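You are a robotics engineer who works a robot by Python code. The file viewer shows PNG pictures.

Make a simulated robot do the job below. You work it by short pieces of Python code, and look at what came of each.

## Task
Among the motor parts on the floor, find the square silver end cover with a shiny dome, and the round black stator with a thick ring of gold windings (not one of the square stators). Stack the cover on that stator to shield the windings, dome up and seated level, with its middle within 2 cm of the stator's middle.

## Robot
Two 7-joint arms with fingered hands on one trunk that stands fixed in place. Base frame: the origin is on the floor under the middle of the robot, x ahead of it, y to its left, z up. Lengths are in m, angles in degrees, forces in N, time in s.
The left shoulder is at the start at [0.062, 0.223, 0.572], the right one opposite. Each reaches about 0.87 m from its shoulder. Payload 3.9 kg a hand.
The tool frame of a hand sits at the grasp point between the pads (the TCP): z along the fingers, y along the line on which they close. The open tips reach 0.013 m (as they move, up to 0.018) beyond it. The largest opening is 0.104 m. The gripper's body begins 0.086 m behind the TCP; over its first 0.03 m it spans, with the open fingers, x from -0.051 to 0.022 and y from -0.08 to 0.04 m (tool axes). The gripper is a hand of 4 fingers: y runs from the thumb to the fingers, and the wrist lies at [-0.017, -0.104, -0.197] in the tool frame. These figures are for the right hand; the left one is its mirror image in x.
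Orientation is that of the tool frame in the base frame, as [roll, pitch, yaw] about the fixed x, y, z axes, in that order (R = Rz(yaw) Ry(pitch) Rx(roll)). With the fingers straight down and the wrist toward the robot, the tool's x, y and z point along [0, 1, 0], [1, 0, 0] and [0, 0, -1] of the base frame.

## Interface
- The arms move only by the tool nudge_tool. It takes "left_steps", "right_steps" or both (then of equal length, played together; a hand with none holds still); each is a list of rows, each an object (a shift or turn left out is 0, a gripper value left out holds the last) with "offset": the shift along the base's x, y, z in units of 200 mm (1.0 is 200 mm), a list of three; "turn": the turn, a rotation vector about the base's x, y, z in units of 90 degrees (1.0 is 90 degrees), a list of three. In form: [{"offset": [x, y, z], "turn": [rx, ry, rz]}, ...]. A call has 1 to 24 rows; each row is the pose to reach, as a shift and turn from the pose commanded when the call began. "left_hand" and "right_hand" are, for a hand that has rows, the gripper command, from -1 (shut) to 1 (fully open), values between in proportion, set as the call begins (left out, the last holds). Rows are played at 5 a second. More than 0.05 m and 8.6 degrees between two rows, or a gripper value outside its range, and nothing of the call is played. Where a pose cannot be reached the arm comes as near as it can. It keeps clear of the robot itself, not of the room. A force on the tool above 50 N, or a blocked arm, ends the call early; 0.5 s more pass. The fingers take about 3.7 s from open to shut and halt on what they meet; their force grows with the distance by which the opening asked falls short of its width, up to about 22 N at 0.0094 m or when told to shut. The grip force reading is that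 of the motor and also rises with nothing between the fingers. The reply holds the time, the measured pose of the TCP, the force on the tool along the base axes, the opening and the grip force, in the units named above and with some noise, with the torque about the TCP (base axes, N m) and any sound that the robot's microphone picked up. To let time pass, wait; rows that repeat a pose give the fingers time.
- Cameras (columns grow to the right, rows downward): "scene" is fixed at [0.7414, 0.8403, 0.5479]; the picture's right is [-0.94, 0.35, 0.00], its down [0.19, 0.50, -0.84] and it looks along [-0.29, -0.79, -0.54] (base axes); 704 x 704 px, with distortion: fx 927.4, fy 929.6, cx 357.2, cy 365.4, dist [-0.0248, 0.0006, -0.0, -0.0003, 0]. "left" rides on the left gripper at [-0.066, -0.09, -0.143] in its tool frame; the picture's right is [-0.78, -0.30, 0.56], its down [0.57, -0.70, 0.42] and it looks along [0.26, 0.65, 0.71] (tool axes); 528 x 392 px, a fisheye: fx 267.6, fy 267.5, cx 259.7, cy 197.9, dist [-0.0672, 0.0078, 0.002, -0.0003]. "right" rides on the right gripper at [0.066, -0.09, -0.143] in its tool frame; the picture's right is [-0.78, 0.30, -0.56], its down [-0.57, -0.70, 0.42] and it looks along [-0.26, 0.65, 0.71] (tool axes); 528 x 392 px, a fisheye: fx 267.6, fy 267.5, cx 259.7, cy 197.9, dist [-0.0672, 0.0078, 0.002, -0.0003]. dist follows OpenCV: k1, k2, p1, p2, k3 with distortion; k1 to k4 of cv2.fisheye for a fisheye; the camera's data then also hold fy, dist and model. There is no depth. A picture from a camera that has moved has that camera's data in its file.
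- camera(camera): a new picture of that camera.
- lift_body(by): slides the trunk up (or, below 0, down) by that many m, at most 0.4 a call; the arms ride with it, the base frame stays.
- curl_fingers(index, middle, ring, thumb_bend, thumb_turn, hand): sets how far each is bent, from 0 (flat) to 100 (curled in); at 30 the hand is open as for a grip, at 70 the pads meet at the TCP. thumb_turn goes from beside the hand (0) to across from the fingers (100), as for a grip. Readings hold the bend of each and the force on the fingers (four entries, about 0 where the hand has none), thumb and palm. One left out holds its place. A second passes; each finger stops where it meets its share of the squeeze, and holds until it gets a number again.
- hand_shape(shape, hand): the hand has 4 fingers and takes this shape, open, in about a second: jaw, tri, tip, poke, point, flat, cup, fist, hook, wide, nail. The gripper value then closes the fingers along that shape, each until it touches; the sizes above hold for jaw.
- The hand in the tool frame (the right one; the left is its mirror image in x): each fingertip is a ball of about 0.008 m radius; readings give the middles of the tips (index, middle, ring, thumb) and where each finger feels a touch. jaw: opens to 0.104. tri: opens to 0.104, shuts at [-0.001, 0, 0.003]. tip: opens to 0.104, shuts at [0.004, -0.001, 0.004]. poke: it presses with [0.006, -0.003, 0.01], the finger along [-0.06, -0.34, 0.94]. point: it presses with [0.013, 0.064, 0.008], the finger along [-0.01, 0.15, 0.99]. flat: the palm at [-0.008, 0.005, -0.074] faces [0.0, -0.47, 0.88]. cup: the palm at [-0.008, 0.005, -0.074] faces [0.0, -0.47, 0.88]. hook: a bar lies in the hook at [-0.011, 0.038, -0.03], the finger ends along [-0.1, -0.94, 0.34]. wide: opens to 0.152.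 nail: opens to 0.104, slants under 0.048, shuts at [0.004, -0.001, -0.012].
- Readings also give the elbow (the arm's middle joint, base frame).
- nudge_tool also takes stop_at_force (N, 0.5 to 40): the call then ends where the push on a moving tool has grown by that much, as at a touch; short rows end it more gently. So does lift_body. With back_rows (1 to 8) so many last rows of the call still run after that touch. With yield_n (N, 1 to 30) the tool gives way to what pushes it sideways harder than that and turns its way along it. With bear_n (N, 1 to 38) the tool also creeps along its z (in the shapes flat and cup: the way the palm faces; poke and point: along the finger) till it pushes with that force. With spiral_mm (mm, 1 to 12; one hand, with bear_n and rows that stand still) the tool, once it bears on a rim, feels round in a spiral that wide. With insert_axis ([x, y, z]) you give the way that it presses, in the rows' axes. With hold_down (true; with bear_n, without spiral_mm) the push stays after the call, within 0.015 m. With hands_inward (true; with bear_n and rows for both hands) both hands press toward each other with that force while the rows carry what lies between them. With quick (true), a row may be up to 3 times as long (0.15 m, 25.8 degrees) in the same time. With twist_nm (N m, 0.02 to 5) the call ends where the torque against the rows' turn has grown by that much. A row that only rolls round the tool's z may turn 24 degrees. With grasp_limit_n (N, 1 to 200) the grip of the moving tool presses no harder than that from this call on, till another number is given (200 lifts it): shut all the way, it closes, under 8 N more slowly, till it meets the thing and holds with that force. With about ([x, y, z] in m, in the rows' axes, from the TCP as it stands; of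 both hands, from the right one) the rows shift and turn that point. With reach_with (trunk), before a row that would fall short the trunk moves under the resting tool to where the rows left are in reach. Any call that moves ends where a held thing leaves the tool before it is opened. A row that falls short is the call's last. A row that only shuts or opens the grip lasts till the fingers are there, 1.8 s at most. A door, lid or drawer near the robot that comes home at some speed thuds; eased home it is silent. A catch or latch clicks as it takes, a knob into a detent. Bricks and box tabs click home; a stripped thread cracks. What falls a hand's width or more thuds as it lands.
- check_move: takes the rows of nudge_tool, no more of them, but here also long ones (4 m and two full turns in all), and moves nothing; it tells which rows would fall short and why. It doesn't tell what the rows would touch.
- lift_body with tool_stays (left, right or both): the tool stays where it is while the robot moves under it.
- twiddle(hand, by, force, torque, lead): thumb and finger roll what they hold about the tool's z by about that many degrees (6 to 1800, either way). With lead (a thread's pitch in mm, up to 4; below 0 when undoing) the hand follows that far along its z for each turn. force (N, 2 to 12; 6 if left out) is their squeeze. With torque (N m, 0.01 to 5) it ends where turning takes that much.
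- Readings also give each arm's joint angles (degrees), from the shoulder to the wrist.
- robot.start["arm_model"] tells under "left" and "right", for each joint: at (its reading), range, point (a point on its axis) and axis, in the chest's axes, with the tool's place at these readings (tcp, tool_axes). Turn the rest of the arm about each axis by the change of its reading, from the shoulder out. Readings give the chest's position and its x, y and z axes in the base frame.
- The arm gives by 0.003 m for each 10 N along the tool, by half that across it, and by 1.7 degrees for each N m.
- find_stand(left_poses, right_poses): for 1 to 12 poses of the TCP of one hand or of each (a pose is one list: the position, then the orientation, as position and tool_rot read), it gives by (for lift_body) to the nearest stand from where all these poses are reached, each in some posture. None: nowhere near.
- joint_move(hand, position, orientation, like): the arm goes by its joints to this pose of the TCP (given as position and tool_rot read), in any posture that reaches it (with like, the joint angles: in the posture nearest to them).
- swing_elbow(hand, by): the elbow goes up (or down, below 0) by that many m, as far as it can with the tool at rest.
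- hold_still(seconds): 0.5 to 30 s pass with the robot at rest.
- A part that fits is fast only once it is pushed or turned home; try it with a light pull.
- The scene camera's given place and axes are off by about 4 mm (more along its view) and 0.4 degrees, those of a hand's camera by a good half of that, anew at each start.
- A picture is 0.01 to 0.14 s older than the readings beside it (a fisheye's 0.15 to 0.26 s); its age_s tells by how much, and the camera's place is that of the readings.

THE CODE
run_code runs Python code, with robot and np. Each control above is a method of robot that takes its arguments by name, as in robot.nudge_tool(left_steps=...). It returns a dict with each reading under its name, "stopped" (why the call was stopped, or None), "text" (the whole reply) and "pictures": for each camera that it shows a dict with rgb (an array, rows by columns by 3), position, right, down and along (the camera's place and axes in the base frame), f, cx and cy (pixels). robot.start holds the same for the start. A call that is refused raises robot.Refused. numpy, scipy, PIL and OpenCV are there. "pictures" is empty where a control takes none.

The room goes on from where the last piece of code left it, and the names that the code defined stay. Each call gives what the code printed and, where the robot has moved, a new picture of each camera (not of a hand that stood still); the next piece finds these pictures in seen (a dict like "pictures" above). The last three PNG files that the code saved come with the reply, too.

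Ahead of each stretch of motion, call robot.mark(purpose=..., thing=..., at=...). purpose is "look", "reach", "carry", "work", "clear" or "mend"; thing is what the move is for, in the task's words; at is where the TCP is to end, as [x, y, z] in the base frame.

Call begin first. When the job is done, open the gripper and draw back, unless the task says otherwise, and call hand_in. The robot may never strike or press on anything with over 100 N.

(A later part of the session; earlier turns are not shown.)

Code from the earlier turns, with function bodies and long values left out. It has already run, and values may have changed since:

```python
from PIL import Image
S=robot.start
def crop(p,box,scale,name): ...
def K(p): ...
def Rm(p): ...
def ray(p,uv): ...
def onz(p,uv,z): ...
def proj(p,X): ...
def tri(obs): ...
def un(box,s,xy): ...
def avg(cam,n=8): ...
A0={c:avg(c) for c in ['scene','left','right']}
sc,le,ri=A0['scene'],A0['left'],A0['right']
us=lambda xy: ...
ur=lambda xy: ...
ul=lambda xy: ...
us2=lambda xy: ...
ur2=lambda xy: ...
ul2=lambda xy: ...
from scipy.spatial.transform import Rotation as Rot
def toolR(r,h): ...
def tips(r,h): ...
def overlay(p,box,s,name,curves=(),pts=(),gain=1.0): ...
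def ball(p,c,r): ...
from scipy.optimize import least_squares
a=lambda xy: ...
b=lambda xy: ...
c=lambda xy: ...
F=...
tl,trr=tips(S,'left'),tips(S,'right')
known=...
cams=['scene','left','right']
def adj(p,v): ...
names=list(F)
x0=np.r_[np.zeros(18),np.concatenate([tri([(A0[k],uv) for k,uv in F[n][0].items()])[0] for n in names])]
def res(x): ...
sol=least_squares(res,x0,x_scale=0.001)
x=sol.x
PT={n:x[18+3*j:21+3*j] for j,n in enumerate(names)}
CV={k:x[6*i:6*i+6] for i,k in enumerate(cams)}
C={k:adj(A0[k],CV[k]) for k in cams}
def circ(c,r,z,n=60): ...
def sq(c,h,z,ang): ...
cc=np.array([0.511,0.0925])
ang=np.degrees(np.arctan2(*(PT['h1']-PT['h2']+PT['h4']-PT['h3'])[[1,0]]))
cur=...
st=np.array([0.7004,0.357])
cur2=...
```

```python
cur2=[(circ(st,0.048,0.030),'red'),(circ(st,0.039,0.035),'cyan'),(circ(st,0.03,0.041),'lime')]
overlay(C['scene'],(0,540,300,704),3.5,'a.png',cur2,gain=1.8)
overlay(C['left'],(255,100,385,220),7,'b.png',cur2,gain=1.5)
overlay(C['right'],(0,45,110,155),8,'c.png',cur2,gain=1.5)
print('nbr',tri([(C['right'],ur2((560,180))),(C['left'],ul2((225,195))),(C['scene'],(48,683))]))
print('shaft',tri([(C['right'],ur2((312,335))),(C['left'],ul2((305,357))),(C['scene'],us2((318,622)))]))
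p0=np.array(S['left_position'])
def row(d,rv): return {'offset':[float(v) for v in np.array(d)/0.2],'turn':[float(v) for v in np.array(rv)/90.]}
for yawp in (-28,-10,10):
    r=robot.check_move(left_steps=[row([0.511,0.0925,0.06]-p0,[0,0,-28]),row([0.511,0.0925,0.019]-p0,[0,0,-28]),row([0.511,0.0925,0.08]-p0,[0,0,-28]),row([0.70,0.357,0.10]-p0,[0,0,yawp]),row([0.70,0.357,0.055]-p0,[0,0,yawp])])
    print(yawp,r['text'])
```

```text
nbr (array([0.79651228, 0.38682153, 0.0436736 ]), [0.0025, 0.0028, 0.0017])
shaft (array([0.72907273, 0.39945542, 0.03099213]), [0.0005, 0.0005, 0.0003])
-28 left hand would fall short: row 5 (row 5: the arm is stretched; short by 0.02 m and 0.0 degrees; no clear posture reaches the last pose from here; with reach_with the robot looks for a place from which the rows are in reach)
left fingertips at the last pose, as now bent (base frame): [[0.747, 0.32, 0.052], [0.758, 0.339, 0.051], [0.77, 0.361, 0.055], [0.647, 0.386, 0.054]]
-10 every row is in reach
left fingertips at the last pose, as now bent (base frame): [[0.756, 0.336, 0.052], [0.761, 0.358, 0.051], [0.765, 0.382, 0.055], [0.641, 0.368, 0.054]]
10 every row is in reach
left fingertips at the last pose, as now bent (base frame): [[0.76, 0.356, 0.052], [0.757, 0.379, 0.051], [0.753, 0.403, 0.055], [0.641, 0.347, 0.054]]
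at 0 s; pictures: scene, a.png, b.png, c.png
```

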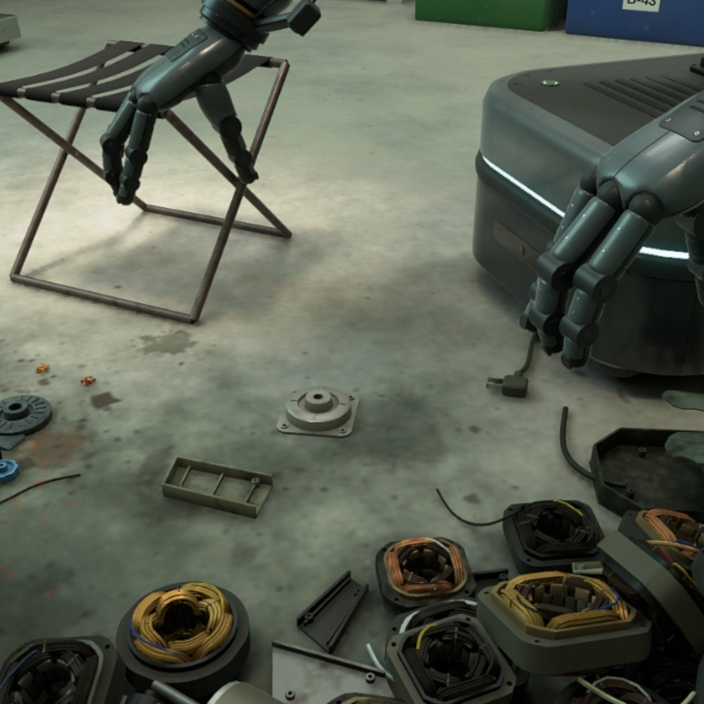

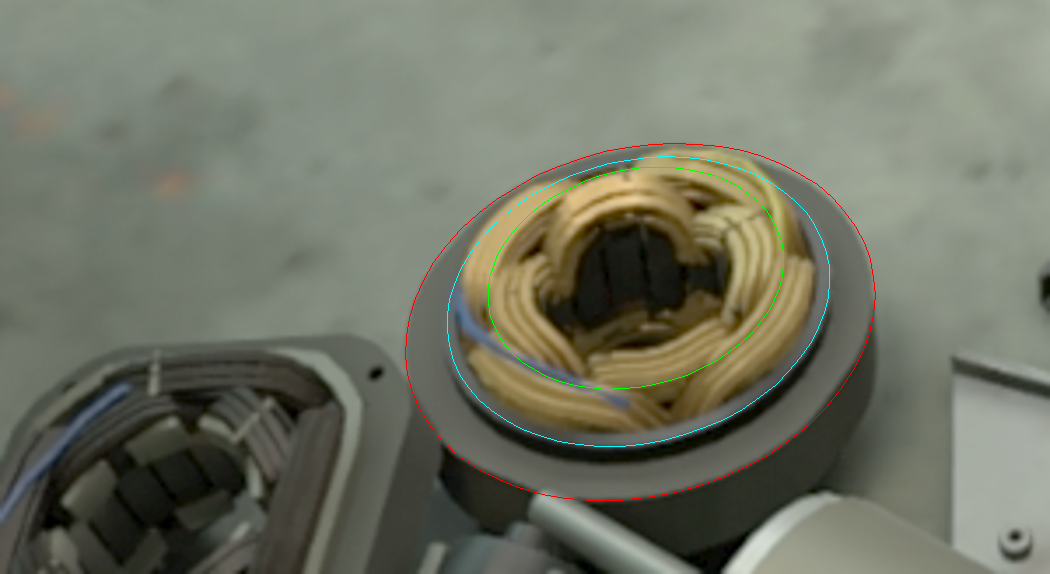

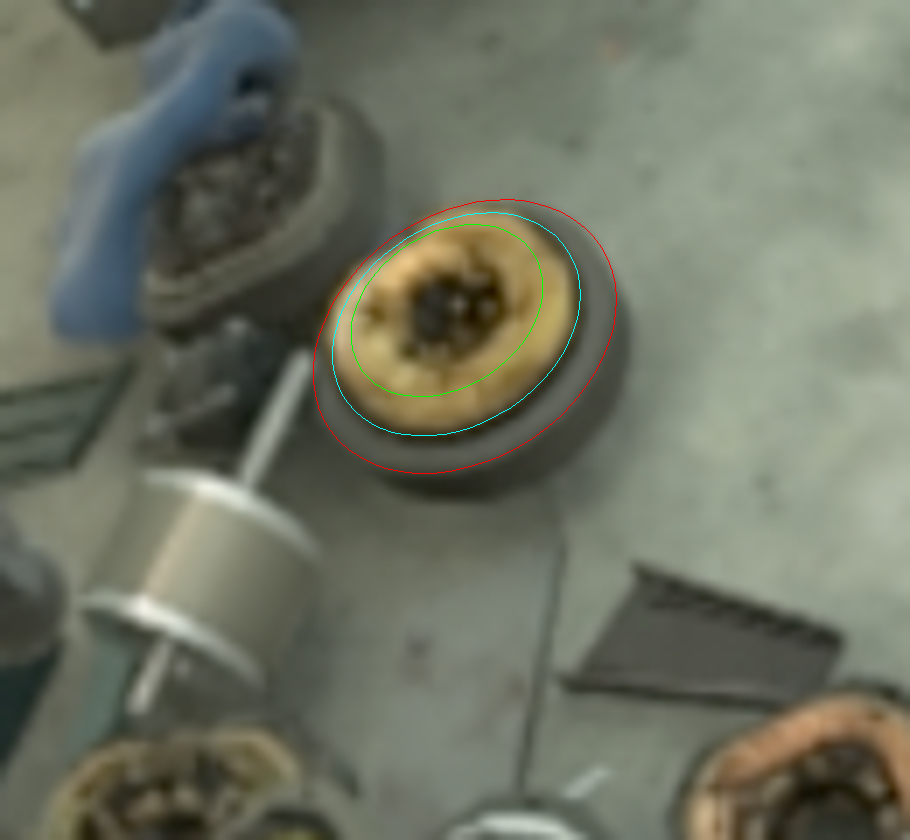

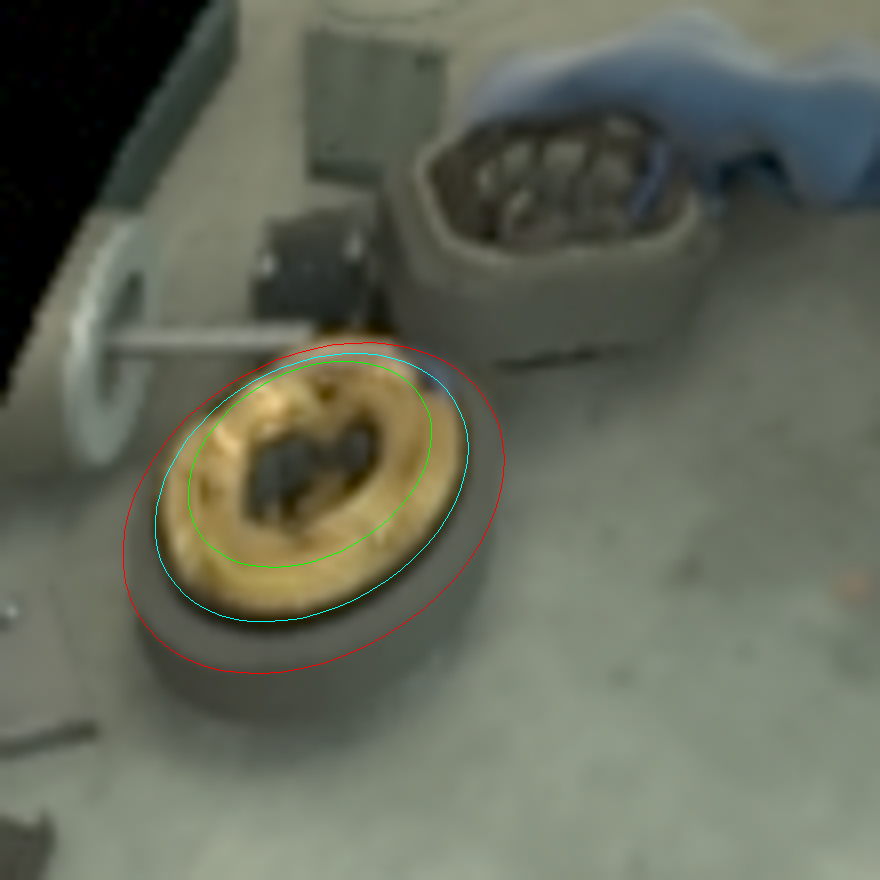

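```python
R0=Rot.from_euler('xyz',[180,0,90],degrees=True)
cmd={'p':p0.copy(),'R':R0}
def yawR(d): return Rot.from_euler('z',d,degrees=True)*R0
def bez(P,s):
    P=[np.array(p,float) for p in P]
    while len(P)>1: P=[(1-s)*P[i]+s*P[i+1] for i in range(len(P)-1)]
    return P[0]
def plan(ctrl,R,n,ease=True,rs=(0,1)):
    rv=(R*cmd['R'].inv()).as_rotvec(degrees=True); rows=[]
    for i in range(1,n+1):
        t=i/n; s=(1-np.cos(np.pi*t))/2*0.6+0.4*t if ease else t
        u=np.clip((s-rs[0])/(rs[1]-rs[0]),0,1)
        rows.append(row(bez([cmd['p']]+list(ctrl),s)-cmd['p'],rv*u))
    return rows
def show(r):
    print('\n'.join(l for l in r['text'].split('\n') if not l.startswith('right_') and not l.startswith('chest axes')))
def go(ctrl,R,n,ease=True,rs=(0,1),**kw):
    r=robot.nudge_tool(left_steps=plan(ctrl,R,n,ease,rs),**kw)
    cmd['p']=np.array(ctrl[-1],float); cmd['R']=R
    show(r); return r
pre=np.array([0.511,0.0925,0.05])
ctrl=[[0.44,0.30,0.25],[0.511,0.10,0.15],pre]
rows=plan(ctrl,yawR(-28),16)
o=np.array([[0,0,0]]+[q['offset'] for q in rows])*0.2
print(np.linalg.norm(np.diff(o,axis=0),axis=1).max())
ck=robot.check_move(left_steps=rows); print(ck['text'])
if 'every row' in ck['text']:
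    robot.mark(purpose='reach',thing='square silver end cover',at=[0.511,0.0925,0.02])
    show(robot.hand_shape(shape='tri',hand='left'))
    r=go(ctrl,yawR(-28),16,left_hand=0.58)
    print(tips(r,'left').round(4))
```

```text
0.04180598802492213
every row is in reach
left fingertips at the last pose, as now bent (base frame): [[0.558, 0.055, 0.047], [0.569, 0.075, 0.046], [0.581, 0.096, 0.05], [0.458, 0.121, 0.049]]
time: 0.9
left_position: [0.4192, 0.4368, 0.2792]
left_tool_rot: [179.9, -0.1, 90.0]
left_contact_force: [0.2, -0.2, 0.6]
left_torque: [-0.03, 0.03, -0.03]
left_opening: 0.1035
left_finger_force: 0.1
left_shape: tri
left_bend: [30.0, 30.0, 92.0, 30.0, 98.0]
left_finger forces: [0.1, 0.1, 0.1, 0.0, 0.0, 0.1]
left_fingertips: [[-0.0126, 0.0594, 0.0037], [0.0115, 0.06, 0.0042], [0.0295, -0.0079, -0.0492], [0.0, -0.0598, 0.0011]]
left_joint angles: [-23.4, 39.9, 20.9, 131.5, 44.5, -74.3, 7.2]
left_elbow: [-0.0176, 0.4115, 0.3681]
trunk travel left (down, up): [-0.024, 0.916]
chest position: [-0.0005, -0.0001, 0.5703]
time: 4.9
left_position: [0.5109, 0.0933, 0.0515]
left_tool_rot: [-179.8, -0.1, 61.9]
left_contact_force: [-0.3, 0.3, -0.6]
left_torque: [-0.02, 0.0, -0.01]
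left_opening: 0.0817
left_finger_force: 0.2
left_shape: tri
left_bend: [38.0, 38.0, 95.0, 39.0, 99.0]
left_finger forces: [0.0, 0.0, 0.1, 0.1, 0.0, 0.0]
left_fingertips: [[-0.0113, 0.0491, 0.004], [0.0115, 0.0496, 0.0039], [0.0296, -0.0072, -0.0541], [0.0007, -0.05, 0.0028]]
left_joint angles: [10.6, 30.8, -48.0, 95.0, 12.6, -45.1, 26.5]
left_elbow: [0.147, 0.3516, 0.3173]
left joints allow a turn about the tool's z of: [130.0, 0.0]
trunk travel left (down, up): [-0.024, 0.916]
chest position: [-0.0006, -0.0002, 0.5707]
[[0.5489 0.0602 0.0473]
 [0.5601 0.0801 0.0474]
 [0.5186 0.1226 0.1057]
 [0.4671 0.1175 0.0489]]
at 5 s; pictures: scene, left
```

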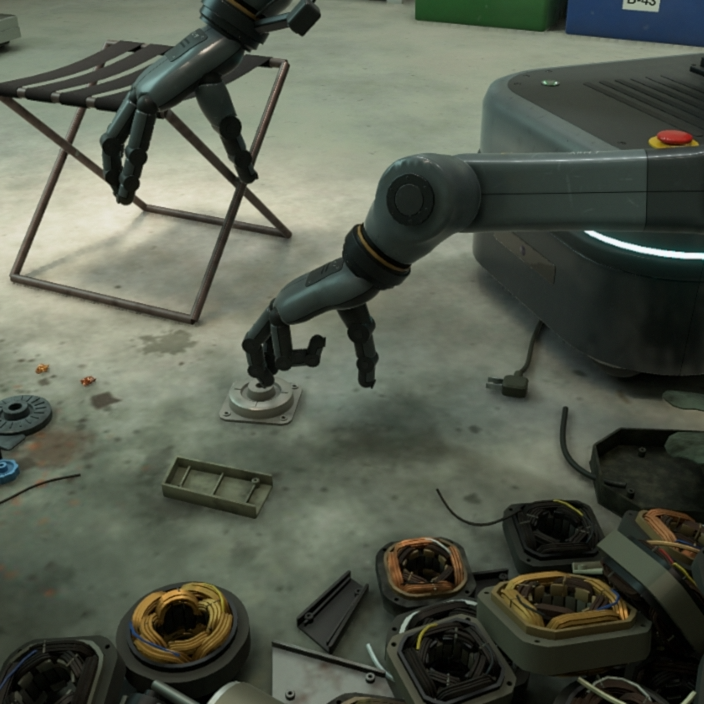

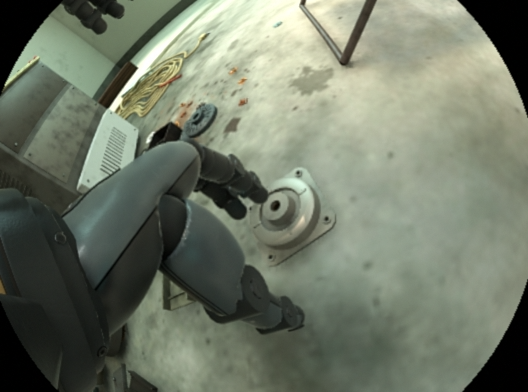

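```python
# left camera correction carried in the tool frame
Rt0=toolR(S,'left')
def corrL(p):
    Rr=Rm(p).T@Rm(A0['left'])
    v=CV['left']; return adj(p,np.r_[Rr@v[:3],Rr@v[3:]])
def look(n=5):
    return {'scene':adj(avg('scene',n),CV['scene']),'right':adj(avg('right',n),CV['right']),'left':corrL(avg('left',n))}
first=seen['scene']['rgb'].copy()
C1=look()
print('diff since arrival',np.abs(C1['scene']['rgb'][370:440,200:320].astype(float)-first[370:440,200:320]).mean())
d=np.abs(C1['scene']['rgb'].astype(float)-A0['scene']['rgb']).mean(2)
a1=overlay(C1['scene'],(200,350,320,440),8,'a.png',gain=1.3)
overlay(C1['left'],(230,150,360,280),7,'b.png')
im=Image.new('RGB',(704+1056,784)); im.paste(Image.fromarray(np.clip(d*5,0,255).astype(np.uint8)),(0,0)); im.paste(Image.fromarray(C1['right']['rgb']).resize((1056,784),Image.BICUBIC),(704,0)); im.save('c.png')
```

```text
diff since arrival 18.551626984126983
at 5 s; pictures: a.png, b.png, c.png
```

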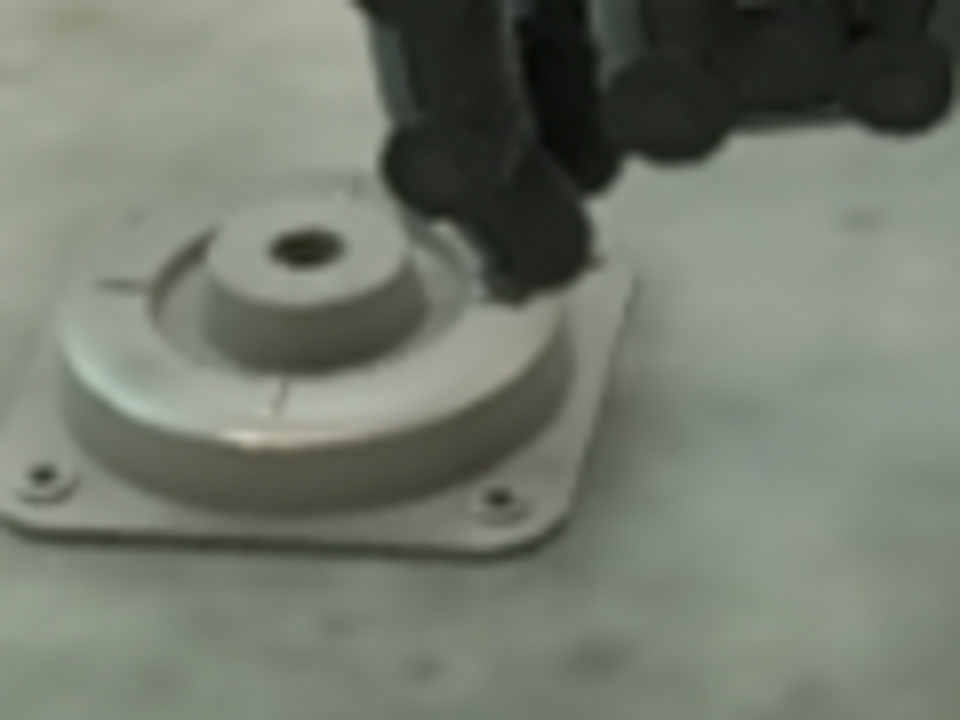

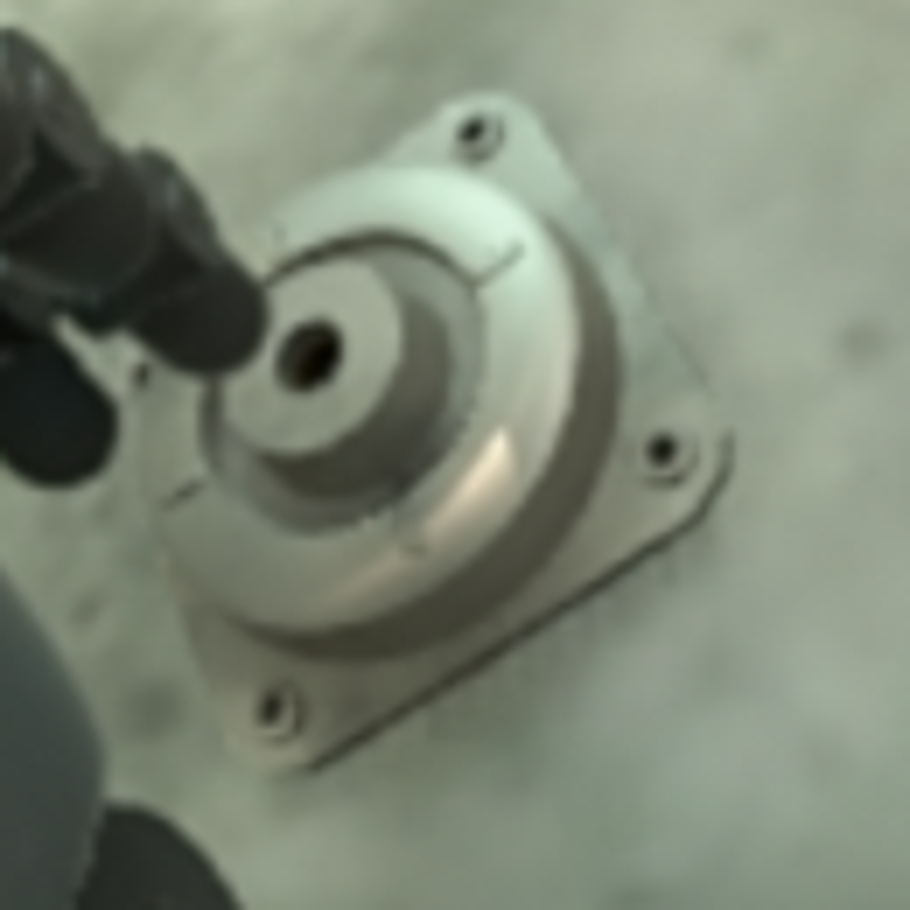

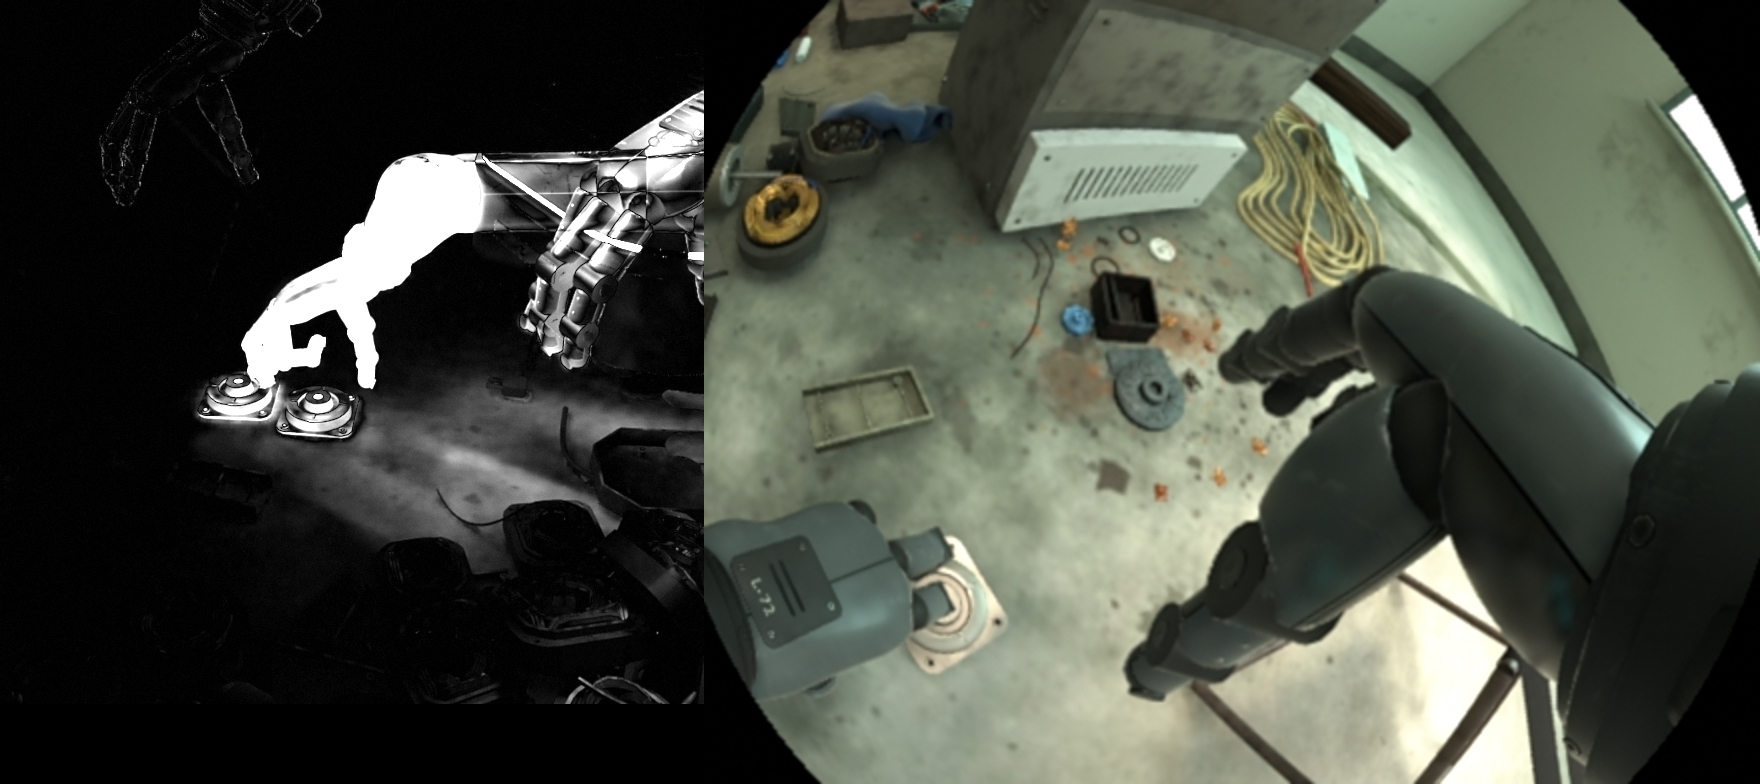

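```python
import time
time.sleep(1.0)
C2=look()
print('diff',np.abs(C2['scene']['rgb'][370:440,190:320].astype(float)-C1['scene']['rgb'][370:440,190:320]).mean(), robot.camera(camera='scene')['text'][:200])
u1=lambda xy:un((200,350),8,xy); u2=lambda xy:un((230,150),7,xy)
print(tri([(C1['scene'],u1((306,247))),(C1['left'],u2((308,356)))]))
hs=[onz(C1['scene'],u1(xy),0.0043) for xy in [(42,474),(498,497)]]; print(np.round(hs,4), onz(C1['scene'],u1((306,247)),0.022))
hl=[onz(C1['left'],u2(xy),0.0043) for xy in [(138,374),(272,710),(661,450),(474,134)]]; print(np.round(hl,4),np.mean(hl,0),onz(C1['left'],u2((308,356)),0.022))
ang=np.degrees(np.arctan2(*(hl[0]-hl[1]+hl[3]-hl[2])[[1,0]])); print(ang, np.degrees(np.arctan2(*(hs[0]-hs[1])[[1,0]])))
cc=tri([(C1['scene'],u1((306,247))),(C1['left'],u2((308,356)))])[0][:2]
def covermodel(cc,ang,z=0): return [(sq(cc,0.037,z+0.0025,ang),'red'),(circ(cc,0.033,z+0.0025),'yellow'),(circ(cc,0.0325,z+0.012),'cyan'),(circ(cc,0.0205,z+0.016),'magenta'),(circ(cc,0.0128,z+0.022),'lime')]
cur=covermodel(cc,ang)
T=tips(r,'left')
overlay(C2['scene'],(180,320,390,440),5,'a.png',cur+[(ball(C2['scene'],t,0.008),'red') for t in T],gain=1.3)
overlay(C2['left'],(200,150,360,350),5,'b.png',cur+[(ball(C2['left'],t,0.008),'red') for t in T])
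overlay(C2['right'],(70,250,170,350),8,'c.png',cur)
```

```text
diff 0.3824175824175824 taken
(array([0.57289902, 0.0475244 , 0.01778226]), [0.0128, 0.0128])
[[0.6191 0.0487 0.0043]
 [0.5655 0.0744 0.0043]] [0.57964948 0.03551841 0.022     ]
[[0.5958 0.0676 0.0043]
 [0.5426 0.095  0.0043]
 [0.515  0.0431 0.0043]
 [0.5666 0.0155 0.0043]] [0.55500627 0.0553036  0.0043    ] [0.5544575  0.05550949 0.022     ]
-27.70701648426526 -25.642517920839513
at 5 s; pictures: a.png, b.png, c.png
```

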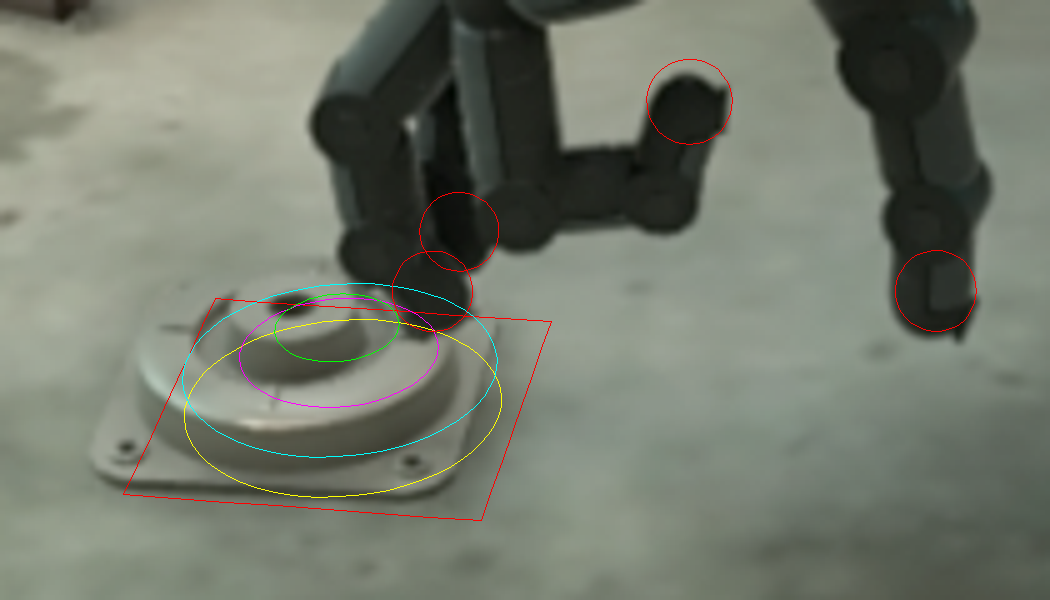

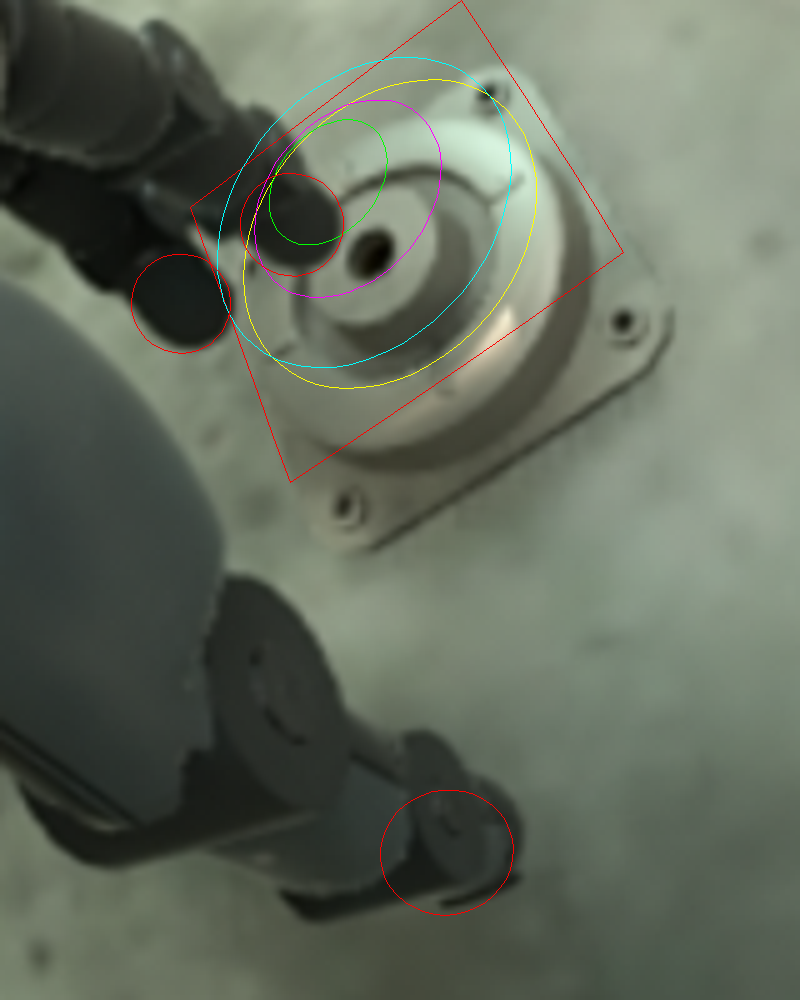

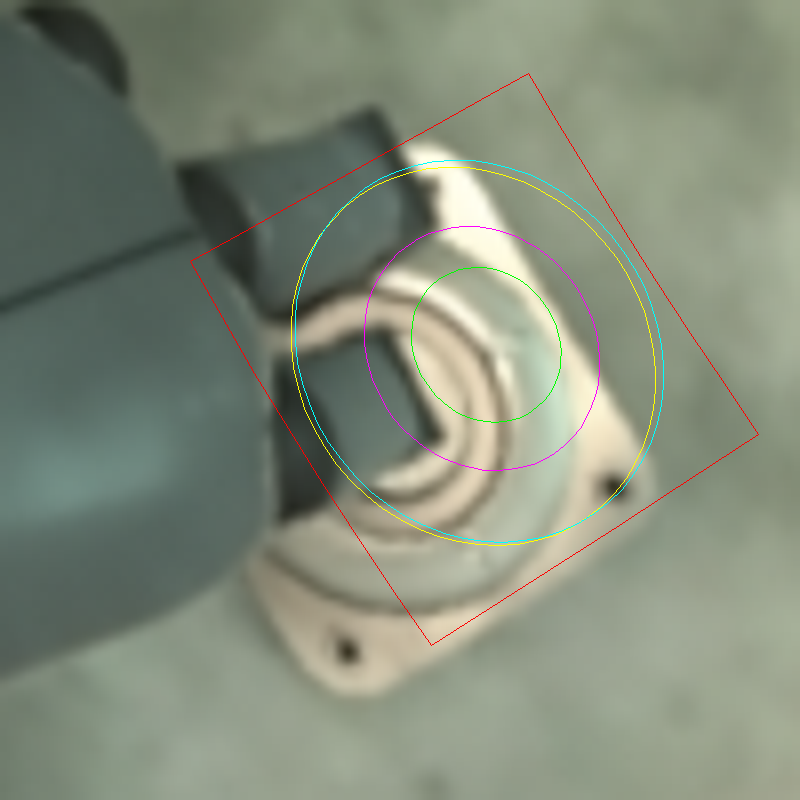

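```python
robot.mark(purpose='look',thing='square silver end cover',at=[0.511,0.0925,0.05])
r=robot.hold_still(seconds=0.5); show(r)
C3=look()
cur=covermodel([0.5796,0.0355],-26)
overlay(C3['scene'],(140,320,390,440),4.5,'a.png',cur,gain=1.3)
overlay(C3['left'],(200,110,360,270),5,'b.png',cur)
overlay(C3['right'],(85,235,205,355),7,'c.png',cur)
```

```text
time: 5.6
left_position: [0.5111, 0.0933, 0.0518]
left_tool_rot: [-179.8, 0.0, 61.9]
left_contact_force: [0.5, -0.5, -0.1]
left_mean force: [-0.11, 0.11, -0.16]
left_torque: [-0.01, -0.01, 0.02]
left_opening: 0.0817
left_finger_force: 0.0
left_shape: tri
left_bend: [38.0, 38.0, 95.0, 39.0, 99.0]
left_finger forces: [0.1, 0.1, 0.0, 0.0, 0.0, 0.0]
left_fingertips: [[-0.0113, 0.0491, 0.004], [0.0115, 0.0496, 0.0039], [0.0296, -0.0072, -0.0541], [0.0007, -0.05, 0.0028]]
left_joint angles: [10.6, 30.9, -48.0, 95.1, 12.7, -45.1, 26.5]
left_elbow: [0.147, 0.3516, 0.3173]
trunk travel left (down, up): [-0.024, 0.916]
chest position: [-0.0005, -0.0002, 0.5706]
at 6 s; pictures: scene, a.png, b.png, c.png
```

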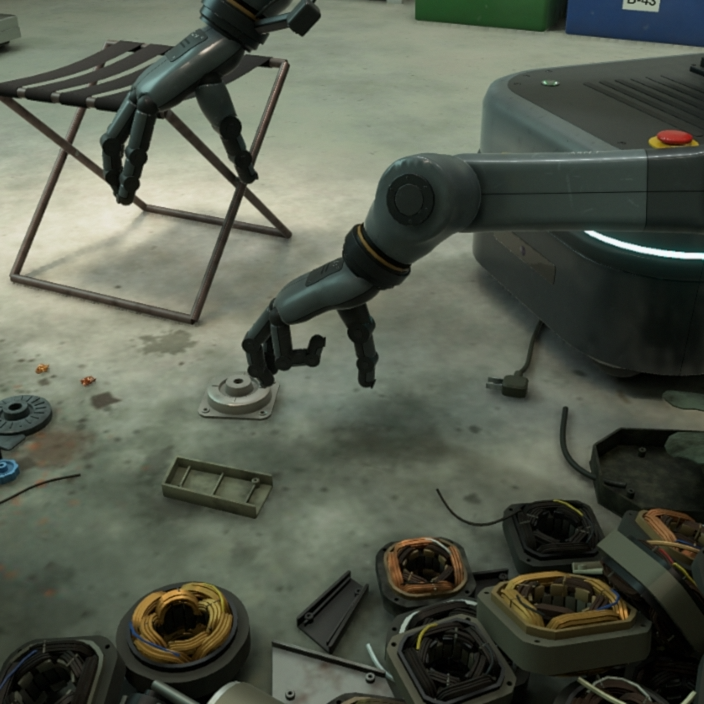

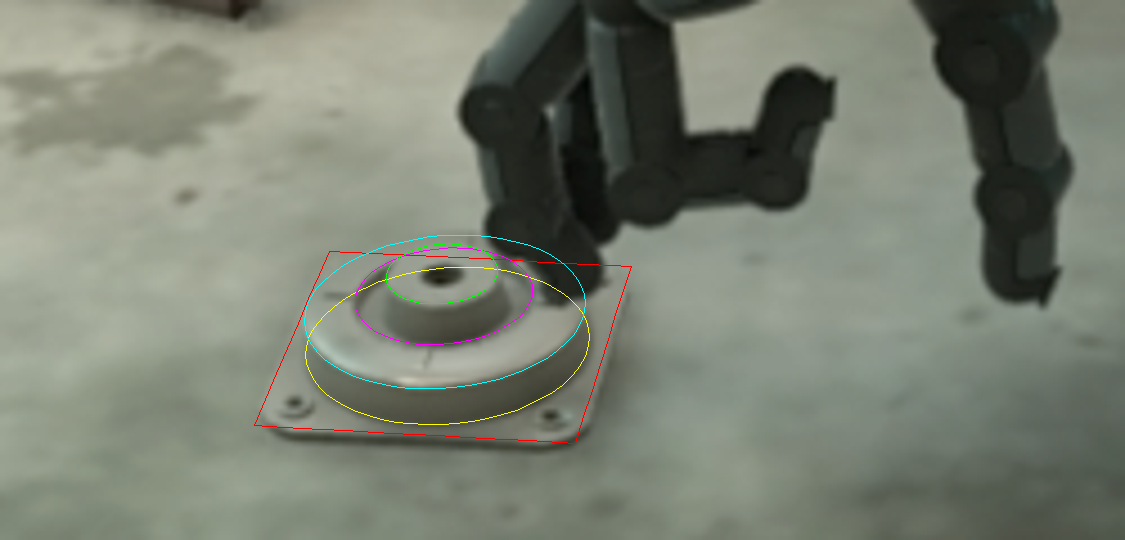

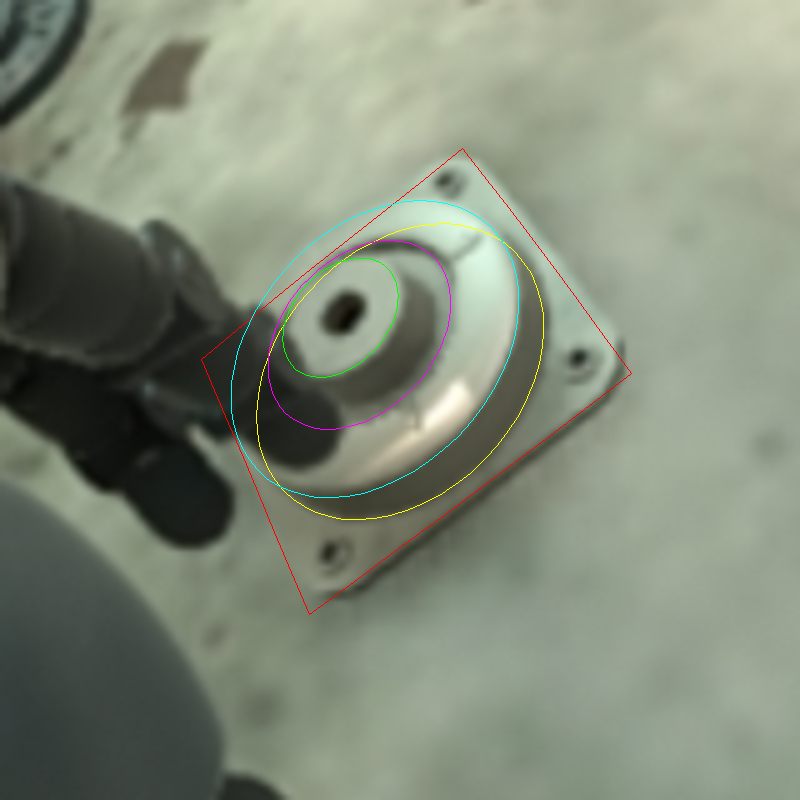

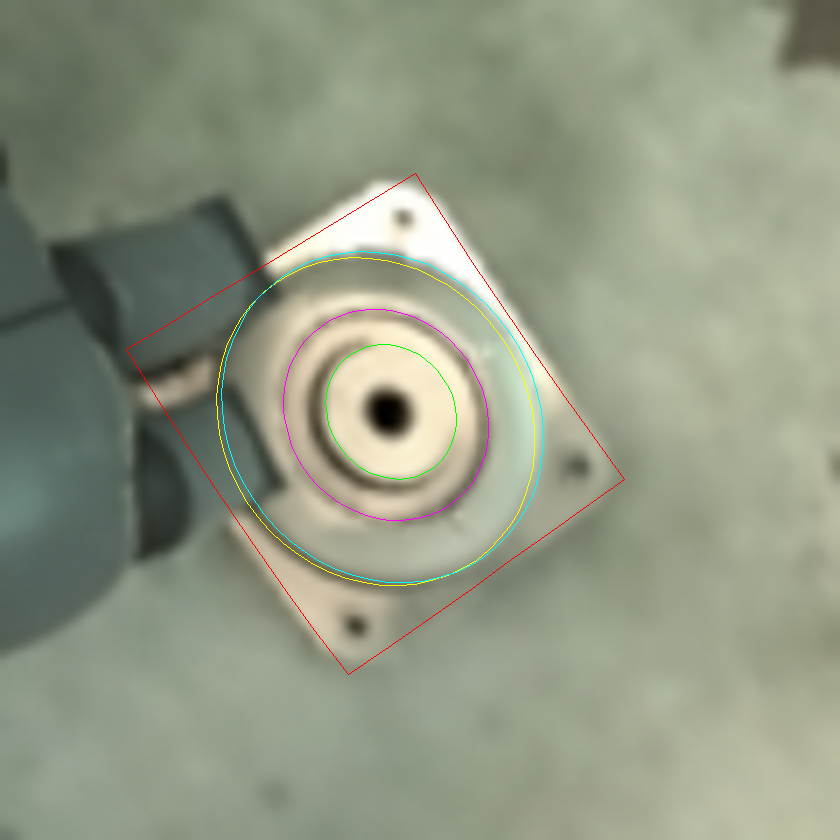

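```python
cc=np.array([0.5794,0.0358])
tilt=Rot.from_euler('x',-0.8,degrees=True)   # thumb side a little lower, so all tips stand level
Rg=yawR(-26)*tilt
print((np.array(r['left_fingertips'])@Rg.as_matrix().T).round(4))
g=np.array([cc[0],cc[1]-0.0005,0.0125])
ctrl=[[g[0],g[1],0.052],[g[0]+0.001,g[1]-0.001,0.055],[g[0],g[1],0.04],g]
rows=plan(ctrl,Rg,12)
for q in rows:
    p=cmd['p']+np.array(q['offset'])*0.2; print(round(np.linalg.norm(p[:2]-cc),4),round(p[2],4),end=' | ')
ck=robot.check_move(left_steps=rows); print(ck['text'])
if 'every row' in ck['text']:
    robot.mark(purpose='reach',thing='square silver end cover',at=[float(v) for v in g])
    r=go(ctrl,Rg,12)
    T=tips(r,'left'); print(T.round(4))
    C4=look(3); cur=covermodel(cc,-26)
    overlay(C4['scene'],(150,310,330,440),6,'a.png',cur[:1],gain=1.4)
    overlay(C4['left'],(190,150,360,350),5,'b.png',cur[:1],gain=1.2)
```

```text
[[ 0.0392 -0.0317 -0.0033]
 [ 0.0497 -0.0114 -0.0032]
 [ 0.0058  0.0301  0.054 ]
 [-0.0446  0.0225 -0.0035]]
0.0743 0.0504 | 0.0563 0.0508 | 0.0383 0.0512 | 0.0229 0.0512 | 0.0116 0.0501 | 0.0047 0.0475 | 0.0013 0.0432 | 0.0004 0.0373 | 0.0006 0.0304 | 0.0005 0.0234 | 0.0005 0.0171 | 0.0005 0.0125 | every row is in reach
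left fingertips at the last pose, as now bent (base frame): [[0.619, 0.005, 0.01], [0.629, 0.025, 0.01], [0.586, 0.066, 0.067], [0.535, 0.058, 0.009]]
time: 8.5
left_position: [0.5786, 0.0361, 0.0133]
left_tool_rot: [179.5, -0.2, 63.6]
left_contact_force: [-0.6, 0.3, 0.5]
left_torque: [0.02, -0.03, -0.01]
left_opening: 0.0817
left_finger_force: 0.1
left_shape: tri
left_bend: [38.0, 39.0, 95.0, 39.0, 99.0]
left_finger forces: [0.1, 0.5, 0.0, 0.1, 0.0, 0.1]
left_fingertips: [[-0.0113, 0.0491, 0.004], [0.0115, 0.0496, 0.0039], [0.0296, -0.0072, -0.0541], [0.0007, -0.05, 0.0028]]
left_touch: [-, [0.0098, 0.0491, 0.0134], -, -]
left_joint angles: [23.7, 16.7, -51.7, 68.6, 11.5, -37.5, 30.1]
left_elbow: [0.2134, 0.274, 0.3196]
left joints allow a turn about the tool's z of: [70.0, 0.0]
trunk travel left (down, up): [-0.024, 0.916]
chest position: [-0.0005, -0.0002, 0.5702]
[[0.6176 0.0041 0.0097]
 [0.6282 0.0243 0.0099]
 [0.5848 0.0659 0.0674]
 [0.5342 0.059  0.0101]]
at 8 s; pictures: scene, left, a.png, b.png
```

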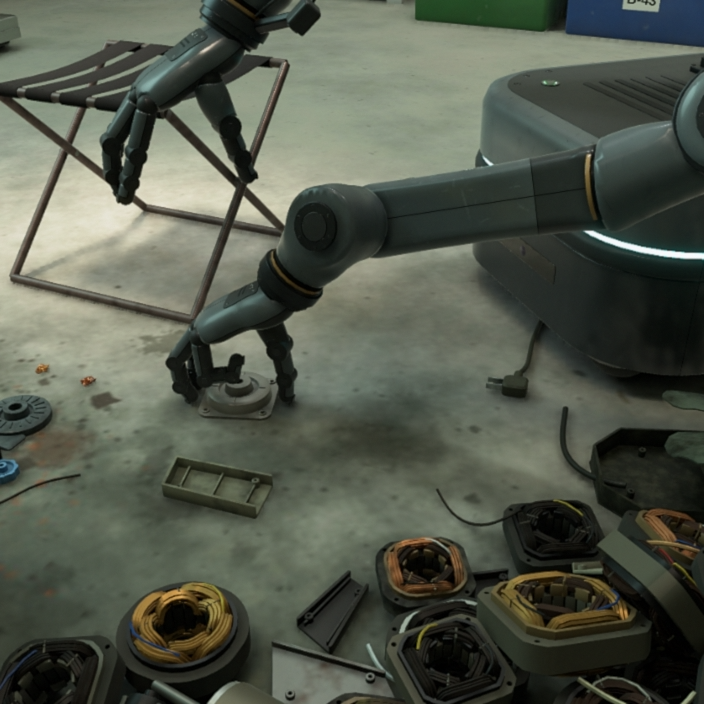

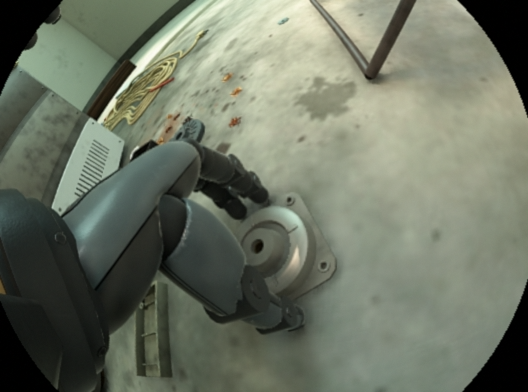

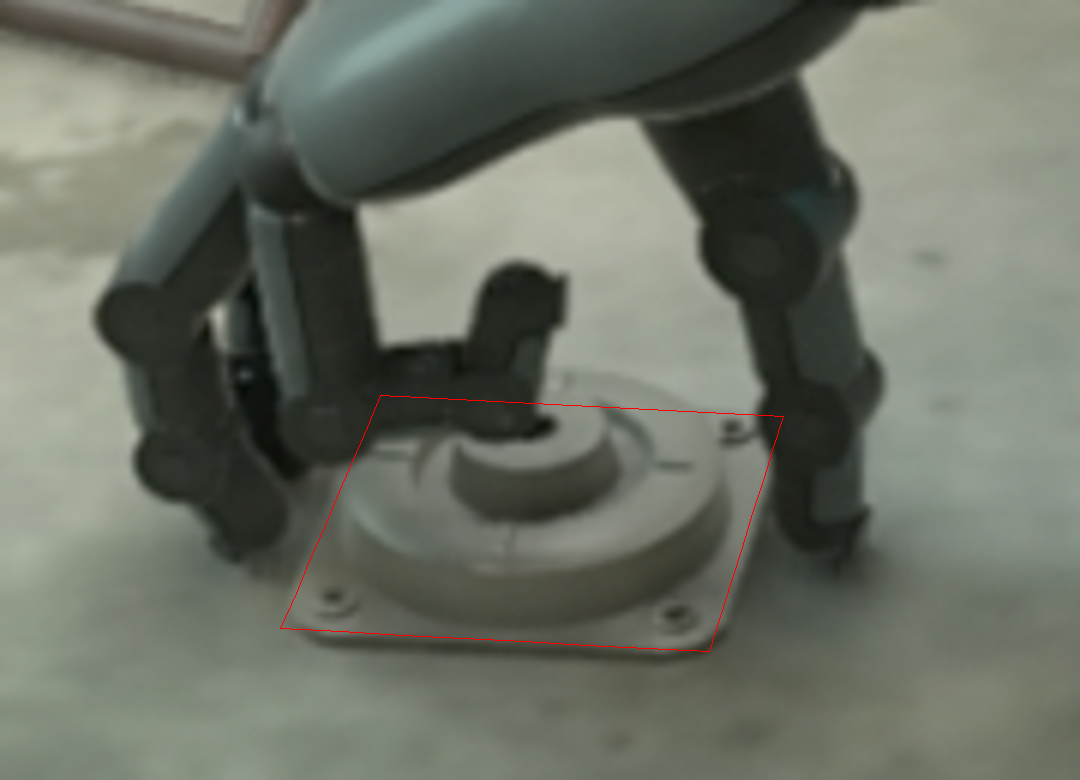

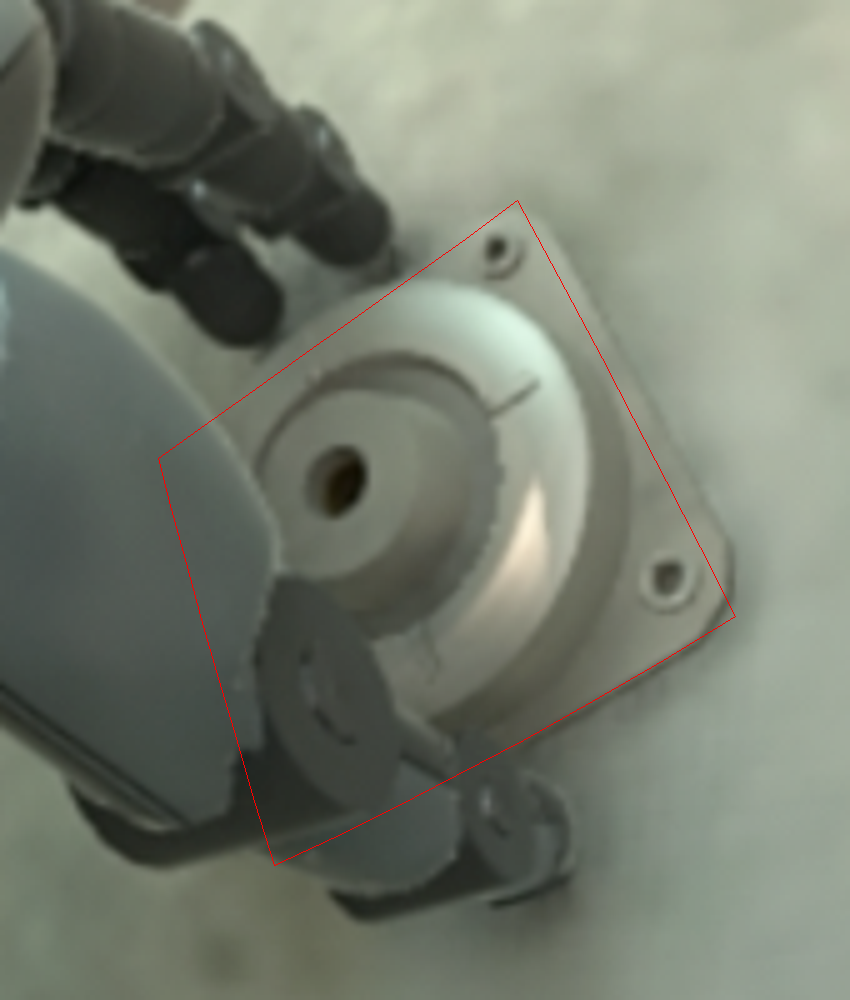

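```python
r=robot.nudge_tool(left_steps=[row([0,0,0],[0,0,0])]*2,left_hand=-1,grasp_limit_n=12); show(r)
T=tips(r,'left'); print(T.round(4))
C4=look(3); cur=covermodel(cc,-26)
overlay(C4['scene'],(150,310,330,440),6,'a.png',cur[:1],gain=1.4)
overlay(C4['left'],(190,150,360,350),5,'b.png',cur[:1],gain=1.2)
```

```text
time: 10.8
left_position: [0.5796, 0.0356, 0.013]
left_tool_rot: [178.9, -0.1, 64.1]
left_contact_force: [-0.7, 0.1, 3.3]
left_mean force: [-0.02, 0.02, 1.83]
left_torque: [-0.02, -0.11, 0.01]
left_opening: 0.0597
left_finger_force: 12.8
left_shape: tri
left_bend: [48.0, 46.0, 100.0, 47.0, 100.0]
left_finger forces: [6.1, 6.1, 0.0, 0.0, 11.5, 0.0]
left_fingertips: [[-0.0096, 0.0363, 0.0041], [0.0118, 0.0377, 0.0039], [0.0302, -0.0064, -0.061], [0.0006, -0.0393, 0.0028]]
left_touch: [[-0.0101, 0.0324, 0.005], [0.0091, 0.0369, 0.013], -, [0.0002, -0.0335, 0.0039]]
left_joint angles: [23.3, 16.6, -51.4, 68.9, 10.4, -37.4, 30.8]
left_elbow: [0.2098, 0.2743, 0.3207]
left joints allow a turn about the tool's z of: [70.0, 0.0]
trunk travel left (down, up): [-0.024, 0.916]
chest position: [-0.0007, -0.0002, 0.5702]
[[0.6081 0.0111 0.0096]
 [0.6187 0.0297 0.0098]
 [0.5859 0.066  0.0739]
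 [0.5446 0.0533 0.0094]]
at 11 s; pictures: scene, left, a.png, b.png
```

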